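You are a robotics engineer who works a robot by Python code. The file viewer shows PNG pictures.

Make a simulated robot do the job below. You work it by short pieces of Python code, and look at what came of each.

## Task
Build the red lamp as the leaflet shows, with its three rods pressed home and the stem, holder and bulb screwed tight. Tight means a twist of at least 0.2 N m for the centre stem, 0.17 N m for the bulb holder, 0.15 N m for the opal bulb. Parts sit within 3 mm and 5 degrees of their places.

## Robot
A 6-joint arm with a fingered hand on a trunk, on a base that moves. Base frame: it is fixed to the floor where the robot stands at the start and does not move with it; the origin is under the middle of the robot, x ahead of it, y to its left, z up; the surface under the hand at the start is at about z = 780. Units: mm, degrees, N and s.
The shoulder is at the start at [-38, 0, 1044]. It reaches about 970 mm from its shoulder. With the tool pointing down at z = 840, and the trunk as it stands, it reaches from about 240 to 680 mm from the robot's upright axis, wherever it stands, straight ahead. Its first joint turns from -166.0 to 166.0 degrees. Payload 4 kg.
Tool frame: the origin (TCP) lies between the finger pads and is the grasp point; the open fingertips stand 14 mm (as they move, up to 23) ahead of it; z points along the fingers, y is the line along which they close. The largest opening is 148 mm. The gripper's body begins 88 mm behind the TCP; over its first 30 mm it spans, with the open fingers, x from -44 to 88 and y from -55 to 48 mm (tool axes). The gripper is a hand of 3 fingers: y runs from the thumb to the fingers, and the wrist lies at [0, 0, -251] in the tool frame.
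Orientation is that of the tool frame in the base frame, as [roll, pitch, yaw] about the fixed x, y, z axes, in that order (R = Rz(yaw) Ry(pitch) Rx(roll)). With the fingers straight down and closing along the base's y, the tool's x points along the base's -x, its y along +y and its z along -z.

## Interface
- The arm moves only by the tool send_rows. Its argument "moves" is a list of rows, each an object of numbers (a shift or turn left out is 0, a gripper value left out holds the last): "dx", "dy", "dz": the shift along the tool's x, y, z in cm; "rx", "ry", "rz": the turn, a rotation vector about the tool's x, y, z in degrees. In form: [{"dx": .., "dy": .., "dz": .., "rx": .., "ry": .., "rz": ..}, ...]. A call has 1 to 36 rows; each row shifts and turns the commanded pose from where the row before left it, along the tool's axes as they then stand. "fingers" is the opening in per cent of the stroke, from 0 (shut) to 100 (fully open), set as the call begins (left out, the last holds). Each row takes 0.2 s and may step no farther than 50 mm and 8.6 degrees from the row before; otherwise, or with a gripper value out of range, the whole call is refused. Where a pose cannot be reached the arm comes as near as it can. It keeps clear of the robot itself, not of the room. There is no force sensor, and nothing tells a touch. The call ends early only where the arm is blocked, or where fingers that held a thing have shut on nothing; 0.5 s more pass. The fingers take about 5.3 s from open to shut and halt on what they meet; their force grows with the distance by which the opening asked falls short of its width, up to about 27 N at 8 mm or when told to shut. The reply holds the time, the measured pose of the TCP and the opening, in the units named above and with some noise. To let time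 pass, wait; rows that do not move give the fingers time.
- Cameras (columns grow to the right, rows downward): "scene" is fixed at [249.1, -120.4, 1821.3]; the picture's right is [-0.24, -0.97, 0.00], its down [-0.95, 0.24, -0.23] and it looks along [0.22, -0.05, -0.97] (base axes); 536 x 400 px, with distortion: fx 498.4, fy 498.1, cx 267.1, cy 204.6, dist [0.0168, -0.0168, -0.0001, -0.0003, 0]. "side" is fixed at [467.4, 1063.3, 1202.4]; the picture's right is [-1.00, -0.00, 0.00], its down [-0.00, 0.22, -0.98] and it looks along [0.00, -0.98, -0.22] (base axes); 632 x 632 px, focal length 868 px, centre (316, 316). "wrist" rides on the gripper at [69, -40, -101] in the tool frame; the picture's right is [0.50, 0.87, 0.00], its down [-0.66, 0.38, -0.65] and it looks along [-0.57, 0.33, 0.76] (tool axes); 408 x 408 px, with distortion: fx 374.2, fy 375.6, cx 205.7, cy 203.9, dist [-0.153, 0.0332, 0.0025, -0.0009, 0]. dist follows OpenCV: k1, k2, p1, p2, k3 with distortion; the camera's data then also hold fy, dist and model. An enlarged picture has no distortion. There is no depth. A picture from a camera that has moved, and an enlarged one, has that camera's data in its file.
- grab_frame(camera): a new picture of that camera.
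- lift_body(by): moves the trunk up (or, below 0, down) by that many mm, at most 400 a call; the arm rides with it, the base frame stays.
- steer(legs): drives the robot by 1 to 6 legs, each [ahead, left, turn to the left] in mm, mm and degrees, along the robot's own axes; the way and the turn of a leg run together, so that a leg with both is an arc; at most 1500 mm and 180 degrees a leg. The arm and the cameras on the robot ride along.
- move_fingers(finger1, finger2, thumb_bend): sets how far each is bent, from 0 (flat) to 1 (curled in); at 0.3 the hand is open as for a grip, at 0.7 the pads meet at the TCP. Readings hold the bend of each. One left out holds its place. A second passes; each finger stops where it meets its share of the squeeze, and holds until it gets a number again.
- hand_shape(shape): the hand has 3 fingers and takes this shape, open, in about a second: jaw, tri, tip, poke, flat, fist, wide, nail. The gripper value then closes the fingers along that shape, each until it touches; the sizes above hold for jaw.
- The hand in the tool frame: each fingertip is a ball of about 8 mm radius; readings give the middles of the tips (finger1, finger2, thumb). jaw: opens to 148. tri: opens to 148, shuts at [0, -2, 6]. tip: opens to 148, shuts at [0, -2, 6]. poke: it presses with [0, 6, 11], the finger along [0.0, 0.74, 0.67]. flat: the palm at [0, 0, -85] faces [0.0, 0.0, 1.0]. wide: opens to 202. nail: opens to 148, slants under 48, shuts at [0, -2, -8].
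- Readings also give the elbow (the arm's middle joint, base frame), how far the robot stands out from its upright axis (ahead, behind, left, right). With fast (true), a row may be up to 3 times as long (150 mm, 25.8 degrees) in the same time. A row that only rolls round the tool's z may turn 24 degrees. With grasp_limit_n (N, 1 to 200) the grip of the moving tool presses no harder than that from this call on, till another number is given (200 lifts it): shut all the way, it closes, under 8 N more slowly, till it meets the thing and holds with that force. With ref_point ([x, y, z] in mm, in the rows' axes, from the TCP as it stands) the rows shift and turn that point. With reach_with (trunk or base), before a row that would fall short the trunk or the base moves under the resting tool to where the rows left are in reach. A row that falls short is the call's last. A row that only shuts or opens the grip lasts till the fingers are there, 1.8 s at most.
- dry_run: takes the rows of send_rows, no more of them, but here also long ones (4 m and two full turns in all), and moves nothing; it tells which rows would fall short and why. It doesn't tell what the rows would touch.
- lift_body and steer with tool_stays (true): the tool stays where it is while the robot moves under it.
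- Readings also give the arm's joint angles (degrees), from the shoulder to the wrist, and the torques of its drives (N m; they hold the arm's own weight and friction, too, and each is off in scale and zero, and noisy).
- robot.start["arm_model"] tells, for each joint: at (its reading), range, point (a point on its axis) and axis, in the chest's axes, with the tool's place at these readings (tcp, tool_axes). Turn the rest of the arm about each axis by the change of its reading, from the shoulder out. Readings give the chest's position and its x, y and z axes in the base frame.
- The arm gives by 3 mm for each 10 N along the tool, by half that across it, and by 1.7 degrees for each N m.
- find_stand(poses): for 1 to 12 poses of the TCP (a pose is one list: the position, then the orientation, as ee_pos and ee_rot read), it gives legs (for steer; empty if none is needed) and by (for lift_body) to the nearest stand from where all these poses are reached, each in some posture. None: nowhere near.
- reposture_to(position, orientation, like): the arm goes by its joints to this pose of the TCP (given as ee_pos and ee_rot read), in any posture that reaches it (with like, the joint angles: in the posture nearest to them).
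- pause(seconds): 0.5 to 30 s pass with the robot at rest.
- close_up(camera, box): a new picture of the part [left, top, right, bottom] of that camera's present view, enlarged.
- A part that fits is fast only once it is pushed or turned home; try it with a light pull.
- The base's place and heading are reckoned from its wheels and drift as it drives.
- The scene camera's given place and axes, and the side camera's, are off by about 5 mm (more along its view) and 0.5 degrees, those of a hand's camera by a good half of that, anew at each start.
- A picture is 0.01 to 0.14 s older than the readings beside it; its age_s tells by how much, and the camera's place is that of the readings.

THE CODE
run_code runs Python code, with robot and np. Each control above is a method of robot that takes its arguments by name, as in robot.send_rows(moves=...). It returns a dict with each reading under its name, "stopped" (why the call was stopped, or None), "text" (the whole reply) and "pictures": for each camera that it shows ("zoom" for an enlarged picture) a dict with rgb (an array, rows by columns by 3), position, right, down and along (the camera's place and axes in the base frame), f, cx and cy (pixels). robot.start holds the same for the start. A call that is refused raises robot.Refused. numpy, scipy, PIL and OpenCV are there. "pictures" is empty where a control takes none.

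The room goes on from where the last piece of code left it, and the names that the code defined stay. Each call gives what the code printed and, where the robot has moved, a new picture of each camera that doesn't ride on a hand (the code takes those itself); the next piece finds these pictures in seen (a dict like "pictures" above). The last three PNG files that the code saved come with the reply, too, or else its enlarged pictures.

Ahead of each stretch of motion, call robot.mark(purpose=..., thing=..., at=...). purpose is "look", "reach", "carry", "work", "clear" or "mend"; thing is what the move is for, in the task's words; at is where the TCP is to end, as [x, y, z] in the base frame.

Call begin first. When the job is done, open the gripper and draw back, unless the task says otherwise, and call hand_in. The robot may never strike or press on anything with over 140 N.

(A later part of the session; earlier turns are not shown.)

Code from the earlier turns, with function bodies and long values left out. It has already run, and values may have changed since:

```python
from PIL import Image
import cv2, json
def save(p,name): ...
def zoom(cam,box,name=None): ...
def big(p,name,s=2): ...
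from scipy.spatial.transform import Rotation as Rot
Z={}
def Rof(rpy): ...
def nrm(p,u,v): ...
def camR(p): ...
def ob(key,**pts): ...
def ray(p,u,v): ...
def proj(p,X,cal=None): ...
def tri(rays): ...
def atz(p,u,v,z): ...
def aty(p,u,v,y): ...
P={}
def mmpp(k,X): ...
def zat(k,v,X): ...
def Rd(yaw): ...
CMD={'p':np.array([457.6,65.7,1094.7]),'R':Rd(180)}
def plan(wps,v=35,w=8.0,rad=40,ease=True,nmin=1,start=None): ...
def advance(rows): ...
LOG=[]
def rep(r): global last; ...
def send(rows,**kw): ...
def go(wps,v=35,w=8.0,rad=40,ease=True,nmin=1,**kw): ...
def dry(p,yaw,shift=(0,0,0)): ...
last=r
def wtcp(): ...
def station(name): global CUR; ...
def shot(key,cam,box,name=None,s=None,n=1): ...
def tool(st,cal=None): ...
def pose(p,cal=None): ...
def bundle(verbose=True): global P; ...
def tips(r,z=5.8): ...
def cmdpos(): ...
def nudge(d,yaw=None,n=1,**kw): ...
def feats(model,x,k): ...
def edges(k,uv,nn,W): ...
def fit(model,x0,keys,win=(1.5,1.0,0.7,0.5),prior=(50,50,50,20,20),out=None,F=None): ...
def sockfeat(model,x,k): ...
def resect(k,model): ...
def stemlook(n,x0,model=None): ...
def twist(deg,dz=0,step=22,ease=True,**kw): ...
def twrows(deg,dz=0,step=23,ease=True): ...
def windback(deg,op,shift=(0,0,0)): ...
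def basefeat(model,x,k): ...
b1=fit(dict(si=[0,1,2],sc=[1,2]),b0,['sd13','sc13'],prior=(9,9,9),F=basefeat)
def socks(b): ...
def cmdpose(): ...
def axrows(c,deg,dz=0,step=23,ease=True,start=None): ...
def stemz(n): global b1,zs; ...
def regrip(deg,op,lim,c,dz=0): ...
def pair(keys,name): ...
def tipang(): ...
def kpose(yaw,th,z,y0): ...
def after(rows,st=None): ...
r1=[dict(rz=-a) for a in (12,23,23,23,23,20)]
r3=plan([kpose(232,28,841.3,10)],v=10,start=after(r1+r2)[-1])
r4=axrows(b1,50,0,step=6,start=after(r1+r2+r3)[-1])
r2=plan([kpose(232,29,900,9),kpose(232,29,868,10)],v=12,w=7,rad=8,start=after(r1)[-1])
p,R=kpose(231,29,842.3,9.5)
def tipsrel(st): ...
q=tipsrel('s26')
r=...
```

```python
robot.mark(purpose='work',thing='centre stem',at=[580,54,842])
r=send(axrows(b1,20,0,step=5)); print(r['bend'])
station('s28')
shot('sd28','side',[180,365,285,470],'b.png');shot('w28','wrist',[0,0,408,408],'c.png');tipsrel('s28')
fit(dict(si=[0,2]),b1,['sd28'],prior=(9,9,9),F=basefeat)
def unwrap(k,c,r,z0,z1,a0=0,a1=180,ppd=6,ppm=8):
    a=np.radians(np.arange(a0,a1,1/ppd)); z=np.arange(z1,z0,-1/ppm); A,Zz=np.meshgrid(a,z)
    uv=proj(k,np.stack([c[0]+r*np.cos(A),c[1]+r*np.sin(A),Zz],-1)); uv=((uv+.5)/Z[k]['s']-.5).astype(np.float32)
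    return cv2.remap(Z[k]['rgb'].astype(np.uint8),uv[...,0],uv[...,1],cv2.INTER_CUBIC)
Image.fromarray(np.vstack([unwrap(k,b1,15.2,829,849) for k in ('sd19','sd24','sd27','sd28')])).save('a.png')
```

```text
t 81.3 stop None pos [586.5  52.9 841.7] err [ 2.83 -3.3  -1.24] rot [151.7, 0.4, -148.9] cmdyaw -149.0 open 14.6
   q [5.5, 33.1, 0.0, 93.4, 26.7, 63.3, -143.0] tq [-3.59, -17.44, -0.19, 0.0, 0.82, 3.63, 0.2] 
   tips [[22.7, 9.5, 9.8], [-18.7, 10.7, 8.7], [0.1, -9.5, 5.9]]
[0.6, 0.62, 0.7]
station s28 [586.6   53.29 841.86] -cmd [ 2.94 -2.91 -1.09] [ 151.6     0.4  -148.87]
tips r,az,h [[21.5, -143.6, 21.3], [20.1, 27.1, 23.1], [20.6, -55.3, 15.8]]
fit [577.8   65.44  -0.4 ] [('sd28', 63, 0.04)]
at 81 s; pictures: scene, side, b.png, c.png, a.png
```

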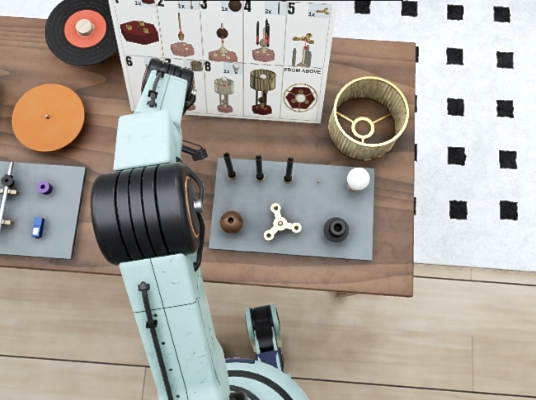

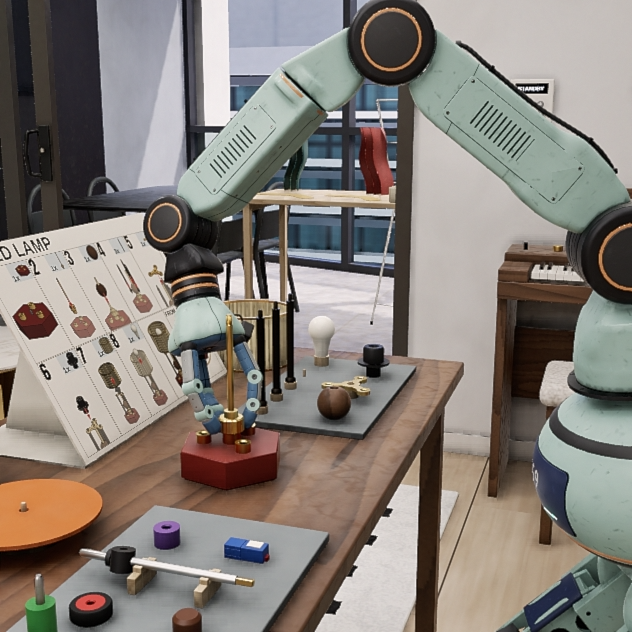

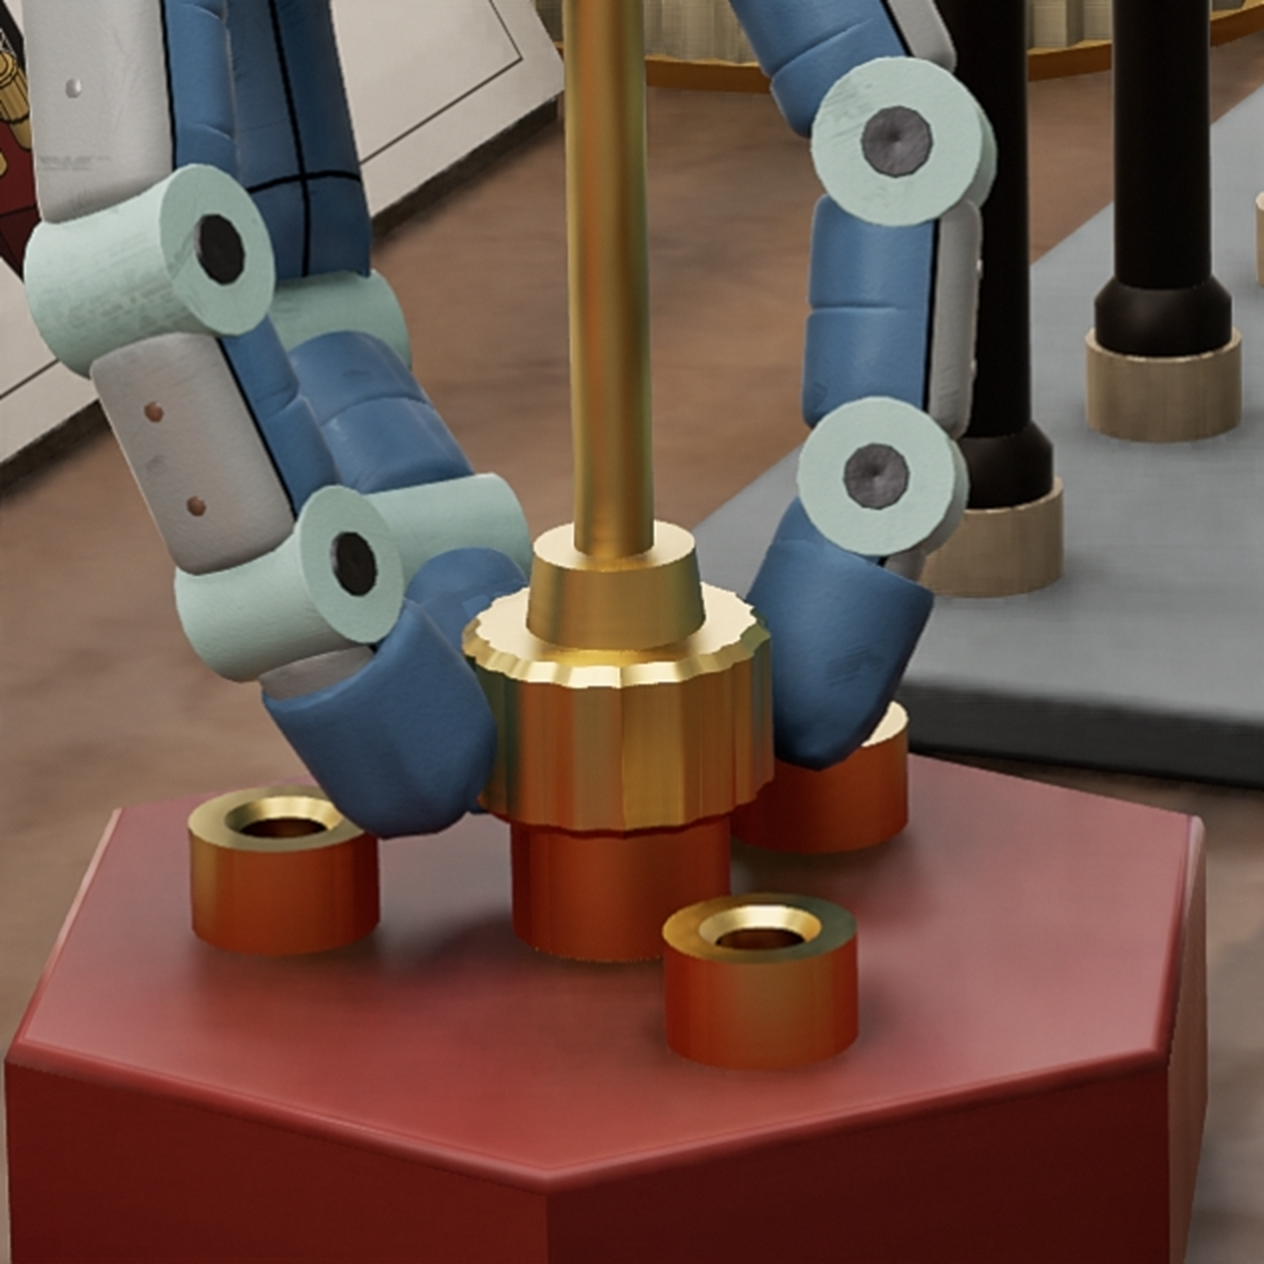

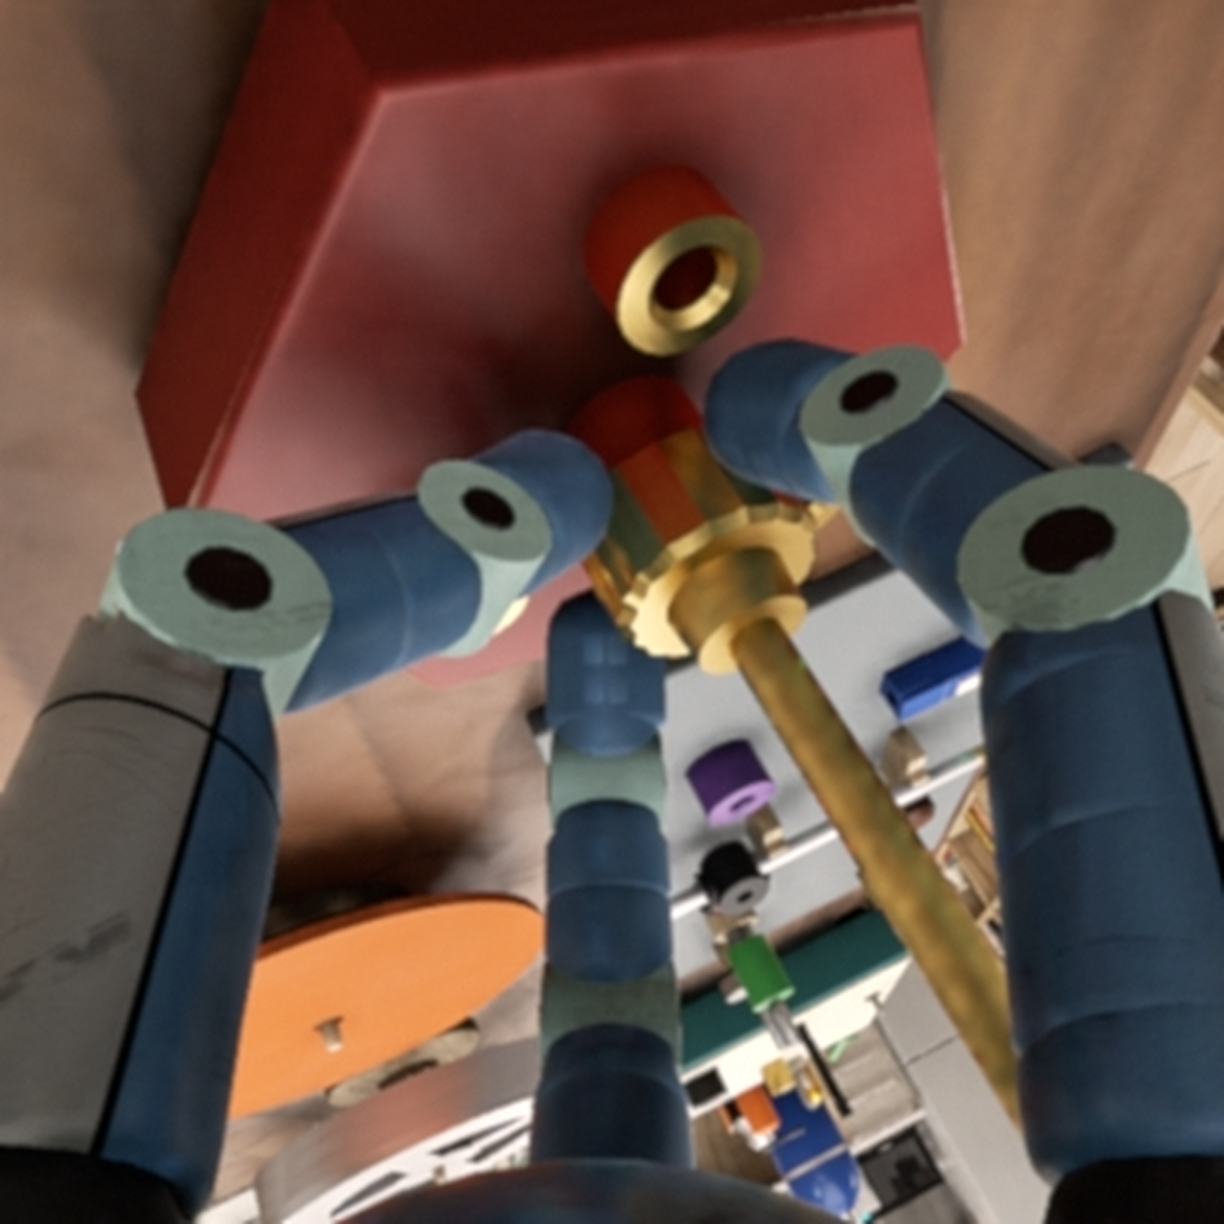

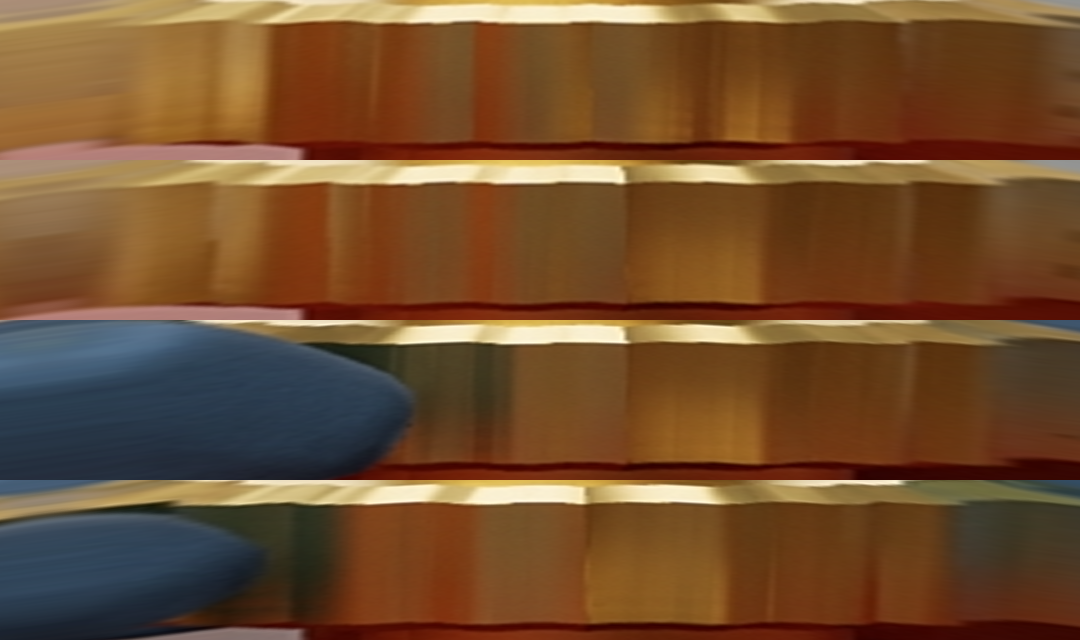

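```python
AM=robot.start['arm_model']
def fk(l):
    q=np.radians(np.array(l['joint angles'])-AM['at']); R=np.array(l['chest axes']).T; t=np.array(l['chest position'],float)
    ax=[];pt=[];Rs=[]
    for i in range(7):
        a=np.array(AM['axis'][i]);p=np.array(AM['point'][i]); ax.append(R@a); pt.append(R@p+t)
        if np.linalg.norm(a)>0:
            Q=Rot.from_rotvec(a/np.linalg.norm(a)*q[i]).as_matrix(); t=t+R@(p-Q@p); R=R@Q
        Rs.append(R)
    return np.array(ax),np.array(pt),R@np.array(AM['tcp'])+t,R@np.array(AM['tool_axes']).T,Rs
J6=[0,1,3,4,5,6]
def greg(l):
    ax,pt,tcp,Rt,Rs=fk(l); g=np.array([0,0,-1.]); M=np.zeros((6,11))
    for row,j in enumerate(J6):
        for col,(lk,v) in enumerate([(1,pt[3]-pt[1]),(3,pt[5]-pt[3]),(5,Rt[:,2]),(6,Rt@[.866,-.5,0]),(3,np.cross(ax[4],ax[3]))]):
            if lk>=j: M[row,col]=-ax[j]@np.cross(v/np.linalg.norm(v),g)
        M[row,5+row]=1
    return M
def gfit():
    global GP,GS
    free=[robot.start]+[l for l in LOG if l['opening']>25 and l.get('free',True)]
    A=np.vstack([greg(l) for l in free]); y=np.concatenate([np.array(l['joint torques'])[J6] for l in free]); w=np.tile([.25,.4,.25,.06,.07,.05],len(free))
    A2=np.vstack([A/w[:,None],np.c_[np.zeros((6,5)),np.diag(1/np.array([.5,.5,.5,.1,.1,.1]))]])
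    GP=np.linalg.lstsq(A2,np.r_[y/w,np.zeros(6)],rcond=None)[0]; GS=(y-A@GP).reshape(-1,6).std(0); print('grav',GP,'noise',GS,len(free))
gfit()
def wrench(l,c=None,msig=(.15,.15,1)):
    ax,pt,tcp,Rt,Rs=fk(l); c=tcp if c is None else np.array(c)-np.array(l['ee_pos'])+tcp
    tau=np.array(l['joint torques'])[J6]-greg(l)@GP
    J=np.array([np.r_[np.cross(ax[j],(c-pt[j])/1000),ax[j]] for j in J6]); sg=np.hypot(np.maximum(GS,.05),.05*tau)
    A=np.vstack([J/sg[:,None],np.c_[np.zeros((3,3)),np.diag(1/np.array(msig))]]); w=np.linalg.lstsq(A,np.r_[tau/sg,0,0,0],rcond=None)[0]
    return w,np.sqrt(np.diag(np.linalg.inv(A.T@A)))
for l in LOG[-3:]: print(l['time'],*wrench(l,[b1[0],b1[1],836]))
for l in LOG[6:-4]: print(l['time'],l['opening'],wrench(l,msig=(.03,.03,1))[0],fk(l)[2]-l['ee_pos'])
```

```text
grav [18.2   7.09  0.89  0.05  0.51  0.41  0.1  -0.61  0.02 -0.08  0.04] noise [0.29 0.25 0.27 0.06 0.07 0.05] 11
78.6 [ 0.18 -0.38  0.39  0.1  -0.01  0.  ] [0.61 0.42 0.41 0.1  0.14 0.08]
79.8 [-7.51  5.34  1.76  0.08 -0.08 -0.07] [0.67 0.46 0.46 0.11 0.14 0.08]
81.3 [-12.61   7.42   1.6    0.04  -0.07  -0.28] [0.76 0.51 0.56 0.12 0.14 0.09]
16.7 14.8 [ 2.84 -0.43  2.34 -0.01  0.    0.04] [0.47 1.59 1.22]
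18.8 14.9 [ 0.31 -0.3   0.82  0.   -0.01 -0.03] [ 0.12  0.56 -0.1 ]
21.1 14.9 [ 5.01 -1.22 -1.02  0.    0.01 -0.07] [1.42 1.18 0.7 ]
25.5 29.4 [ 0.01 -0.3   0.51 -0.01 -0.   -0.03] [ 1.83 -0.09  1.4 ]
27.4 3.5 [-0.08 -1.06  1.7   0.01  0.    0.04] [-0.49 -0.53 -0.81]
31.0 2.8 [  3.1  -10.06   3.82   0.    -0.     0.06] [-0.54  0.04  1.1 ]
32.5 30.9 [-0.3   0.14  0.05  0.    0.    0.02] [0.12 0.04 0.43]
36.4 30.9 [ 0.01 -0.11 -0.44 -0.   -0.   -0.03] [ 0.3   0.31 -0.08]
38.2 6.0 [ 0.65  0.27  2.22 -0.   -0.   -0.01] [ 1.07 -0.21  1.36]
40.0 6.0 [ 0.96 -0.95  2.08 -0.01  0.    0.06] [ 0.56 -0.56  1.22]
42.5 6.1 [ 1.14  2.41  1.03 -0.   -0.    0.03] [ 0.25 -0.17  0.43]
46.9 26.8 [-0.01  0.05 -0.24  0.01  0.   -0.01] [ 0.79 -1.13  1.29]
48.7 4.0 [ 0.78 -0.61  0.55 -0.    0.    0.  ] [-0.04 -0.95  0.34]
52.3 3.9 [ 3.98  2.25 -0.39 -0.   -0.   -0.  ] [ 0.12  0.42 -0.11]
57.0 26.5 [ 0.56  0.03 -0.71  0.01  0.   -0.02] [ 1.53 -1.07  1.03]
58.4 2.3 [-0.87 -0.29 -0.08 -0.    0.01 -0.  ] [-0.08 -0.42  0.27]
62.1 1.1 [-7.28  0.55 -0.02  0.   -0.01  0.03] [ 2.16  1.36 -0.06]
66.9 31.3 [ 0.08  0.29 -0.02  0.01  0.    0.  ] [ 0.42 -0.39  0.12]
68.1 16.6 [-0.06  0.38 -0.37  0.    0.    0.07] [ 0.09 -0.47 -0.38]
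69.4 3.7 [-0.63  0.18  2.1  -0.    0.01  0.05] [ 0.42 -0.5  -0.04]
72.0 2.7 [-0.22 -8.03  2.06 -0.    0.01  0.02] [ 0.7  -1.26 -0.96]
73.2 18.1 [-0.23 -0.04  0.15  0.    0.    0.03] [-0.44 -0.75  1.17]
at 81 s; pictures: none, as the robot has not moved
```

```python
def addshift(rows,sh):
    sts=[dict(CMD)]+after(rows)
    for r,s in zip(rows,sts):
        d=s['R'].T@np.array(sh,float)/10/len(rows)
        for k,v in zip(('dx','dy','dz'),d): r[k]=r.get(k,0)+float(v)
    return rows
r=send(addshift(axrows(b1,12,0,step=4),[1.2,0,0])); print(r['bend'])
station('s29')
shot('sd29','side',[180,365,285,470],'b.png');shot('w29','wrist',[0,0,408,408]);tipsrel('s29')
fit(dict(si=[0,2]),b1,['sd29'],prior=(9,9,9),F=basefeat)
print(*wrench(last,[b1[0],b1[1],836]))
Image.fromarray(np.vstack([unwrap(k,b1,15.2,829,849) for k in ('sd27','sd28','sd29')])).save('a.png')
```

```text
t 82.5 stop None pos [583.7  49.6 843.1] err [ 0.88 -5.57  0.16] rot [151.3, 0.3, -160.7] cmdyaw -161.0 open 12.6
   q [7.3, 30.7, 0.0, 98.5, 32.2, 58.3, -137.8] tq [-5.46, -17.84, 0.08, -1.01, 1.49, 3.44, 0.11] 
   tips [[22.8, 7.5, 9.9], [-18.1, 8.7, 9.2], [-0.1, -7.8, 5.9]]
[0.6, 0.62, 0.7]
station s29 [584.97  50.3  842.7 ] -cmd [ 2.15 -4.87 -0.24] [ 151.27    0.31 -160.68]
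tips r,az,h [[21.6, -146.4, 21.2], [20.5, 6.3, 22.6], [20.8, -65.3, 17.5]]
fit [577.8   65.47  -0.36] [('sd29', 68, 0.05)]
[-9.44 11.3   2.48  0.   -0.11 -0.18] [0.72 0.59 0.56 0.13 0.14 0.09]
at 83 s; pictures: scene, side, b.png, a.png
```

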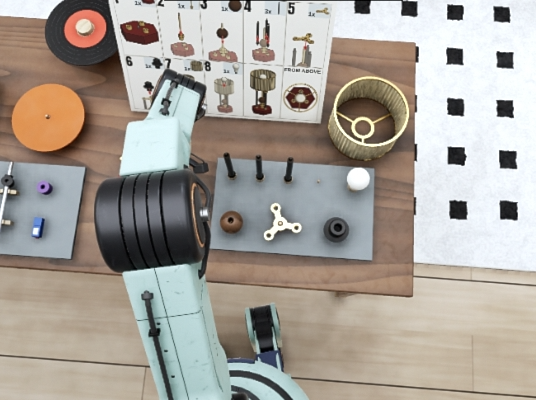

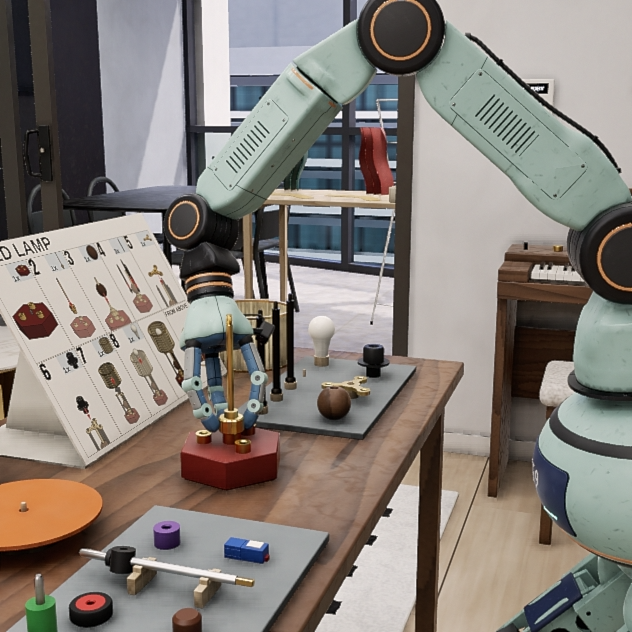

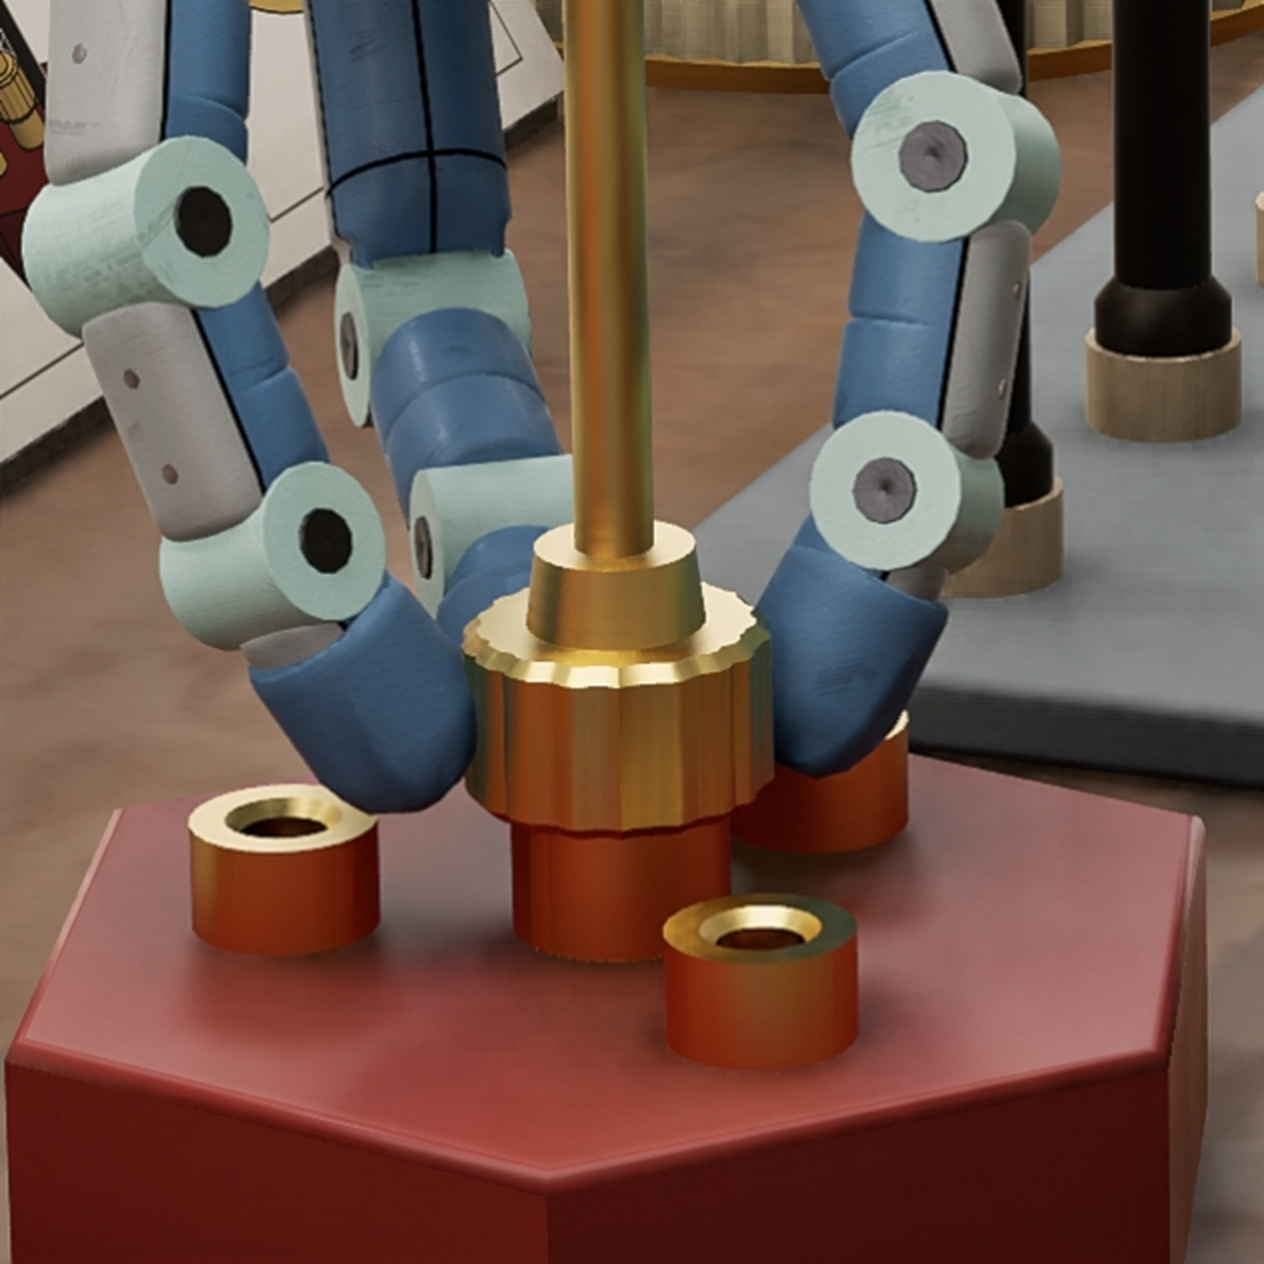

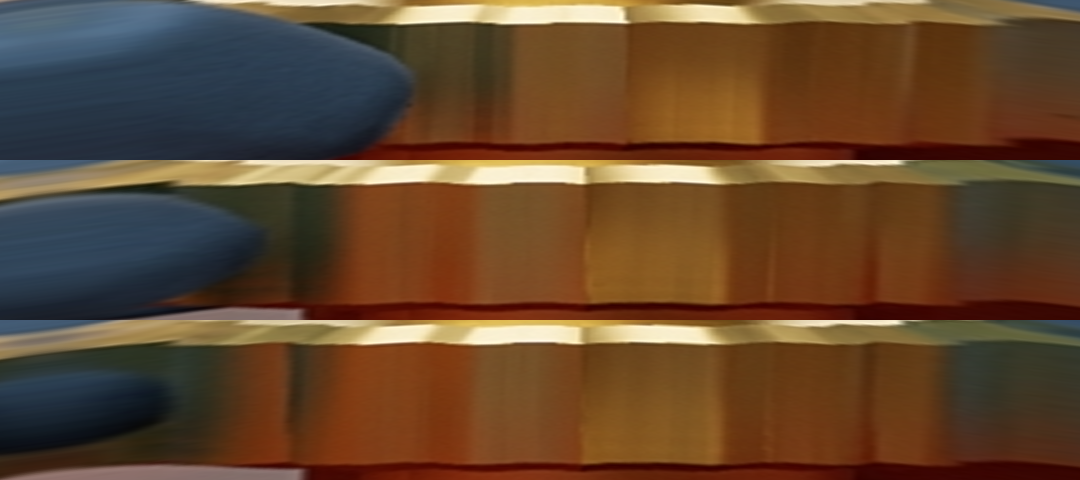

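```python
p,R=kpose(199,32,842.8,4)
r=go([(p,R)],nmin=7,fingers=27,grasp_limit_n=200); print(r['bend'])
station('s30'); q=tipsrel('s30'); print(*wrench(last))
shot('sd30','side',[180,365,285,470],'a.png')
if np.hypot(q[:,0],q[:,1]).min()>23:
    rows=axrows(b1,-31,0,step=8); e=after(rows)[-1]
    r=send(addshift(rows,kpose(230,32,841.6,2)[0]-e['p']))
    station('s31'); shot('w31','wrist',[0,0,408,408],'c.png');resect('w31',[(socks(b1)[1],9.55)]); q=tipsrel('s31'); print(*wrench(last))
    shot('sd31','side',[180,365,285,470]);shot('sd31h','side',[130,290,320,480],'b.png')
```

```text
t 84.1 stop None pos [578.8  59.5 845. ] err [-1.09  0.28 -0.77] rot [148.2, 0.0, -161.3] cmdyaw -161.0 open 40.1
   q [7.6, 31.2, 0.0, 98.7, 34.7, 60.4, -139.2] tq [1.37, -18.33, 0.04, -5.75, 0.45, 0.44, 0.09] 
   tips [[24.6, 14.3, 5.9], [-25.0, 14.3, 6.4], [-0.2, -28.1, 5.4]]
[0.59, 0.59, 0.59]
station s30 [578.75  59.71 844.35] -cmd [-1.14  0.48 -1.42] [ 148.1    -0.1  -161.25]
tips r,az,h [[27.2, 178.3, 30.6], [26.0, 40.8, 30.1], [26.8, -72.8, 8.6]]
[-0.36 -0.36  0.12  0.25 -0.02 -0.12] [0.62 0.47 0.45 0.11 0.13 0.09]
t 85.7 stop None pos [582.   61.6 845.2] err [ 0.51 -0.7  -0.43] rot [148.1, 0.0, -130.0] cmdyaw -130.0 open 39.9
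   q [2.6, 37.9, 0.0, 84.4, 20.0, 74.5, -152.5] tq [0.0, -19.84, 0.03, -6.04, 0.29, 0.4, 0.1] 
   tips [[24.6, 14.3, 5.9], [-25.0, 14.3, 6.4], [-0.2, -28.1, 5.4]]
station s31 [582.06  61.26 844.77] -cmd [ 0.57 -1.04 -0.86] [ 148.09   -0.03 -130.02]
fit [ 0.65 -0.49  0.22] [('w31', 36, 0.07)]
tcp [581.4   61.75 844.55] cmd [581.49  62.3  845.63]
tips r,az,h [[27.0, -152.0, 30.8], [26.6, 72.9, 30.4], [26.2, -40.6, 8.8]]
[-0.41  0.89 -0.68 -0.04  0.03 -0.  ] [0.64 0.43 0.41 0.1  0.14 0.08]
at 86 s; pictures: scene, side, a.png, c.png, b.png
```

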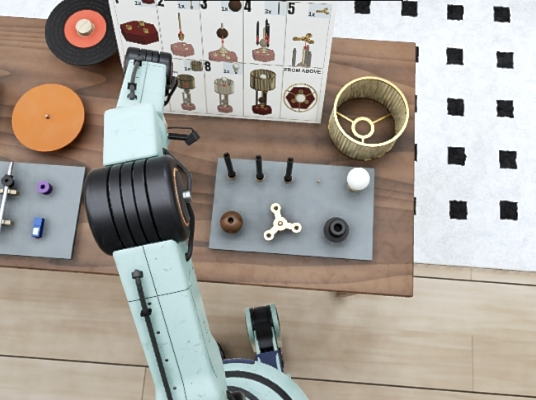

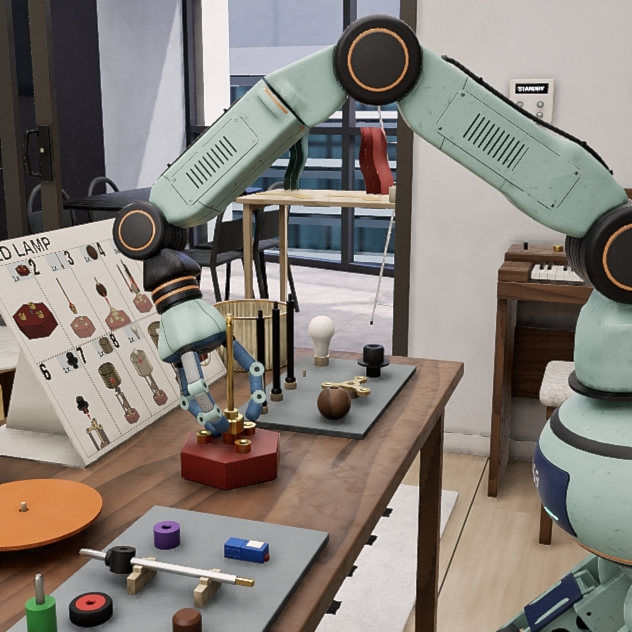

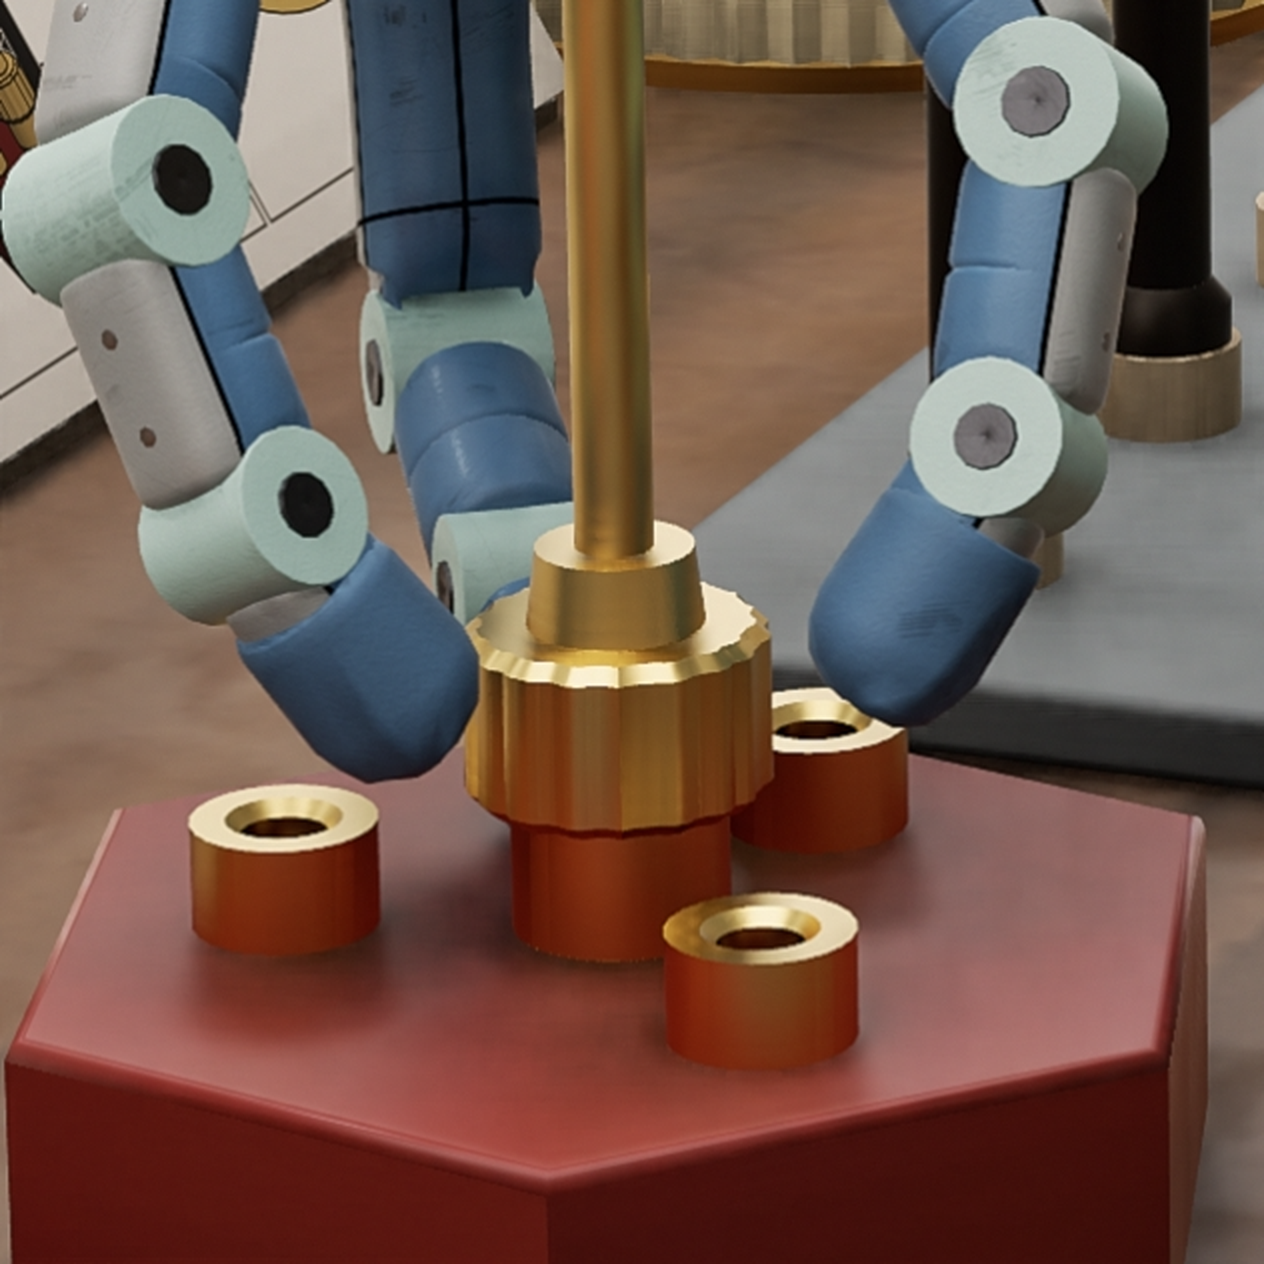

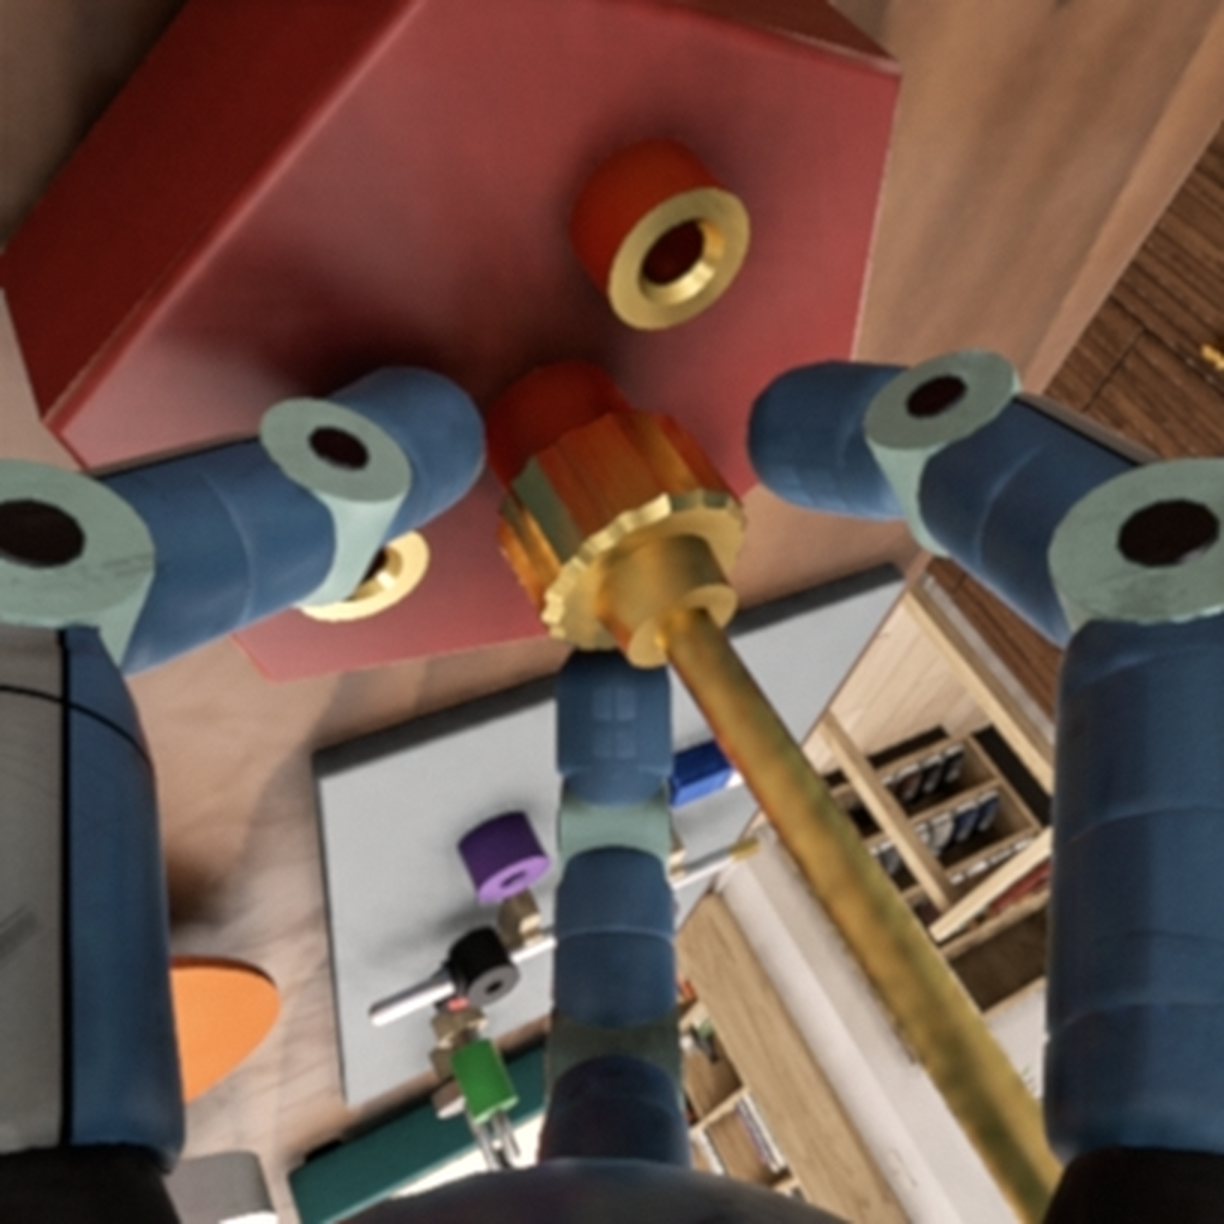

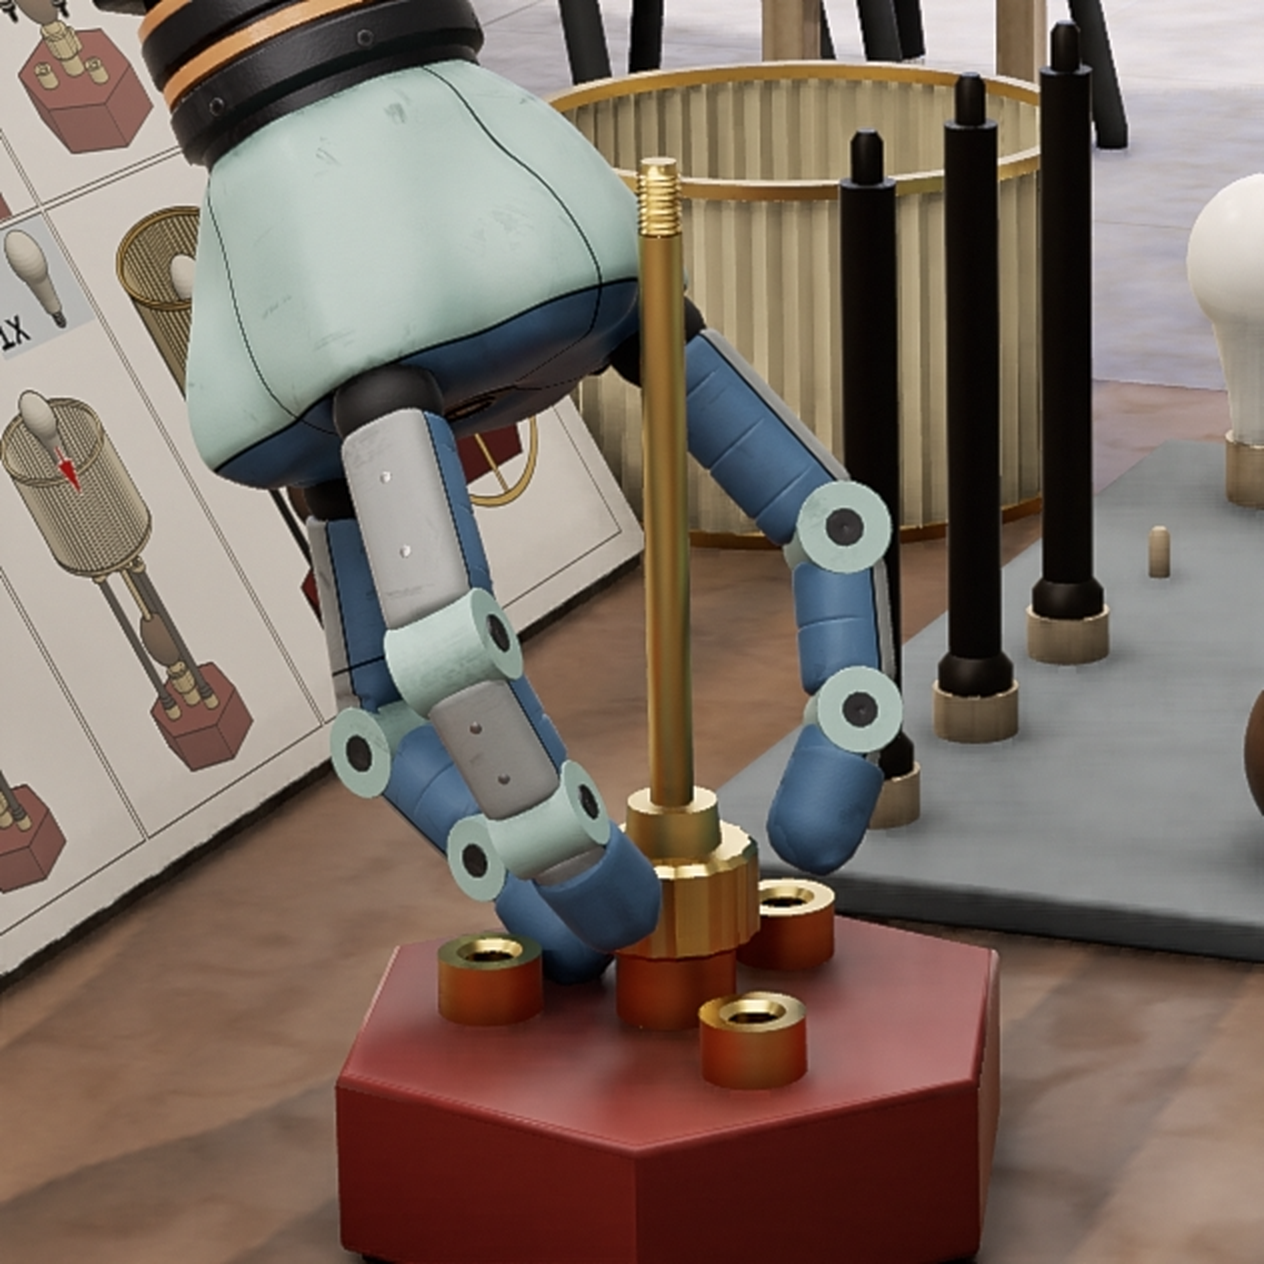

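```python
r=send([{'dx':0}],fingers=0); print(r['bend'])
station('s32'); shot('w32','wrist',[0,0,408,408],'c.png');resect('w32',[(socks(b1)[1],9.55)]); q=tipsrel('s32'); print(*wrench(last,[b1[0],b1[1],838]))
shot('sd32','side',[180,365,285,470],'a.png')
```

```text
t 87.8 stop None pos [581.8  63.  842.9] err [ 0.31  0.7  -2.73] rot [148.1, -0.1, -130.1] cmdyaw -130.0 open 28.4
   q [2.6, 38.0, 0.0, 84.5, 20.1, 74.3, -152.5] tq [0.92, -23.68, -0.2, -8.49, 0.87, 0.53, 0.04] 
   tips [[19.0, 10.6, 4.9], [-19.4, 9.9, 4.8], [-0.2, -19.3, 5.3]]
[0.63, 0.63, 0.63]
station s32 [581.5   62.74 843.57] -cmd [ 0.01  0.44 -2.06] [ 148.04   -0.06 -130.01]
fit [0.18 0.62 0.22] [('w32', 34, 0.06)]
tcp [581.32  62.12 843.35] cmd [581.49  62.3  845.63]
tips r,az,h [[20.4, -149.3, 28.5], [20.1, 67.6, 28.2], [18.4, -40.2, 12.3]]
[ 2.69 -0.14  6.19  0.15  0.01 -0.05] [0.64 0.43 0.47 0.1  0.14 0.08]
at 88 s; pictures: scene, side, c.png, a.png
```

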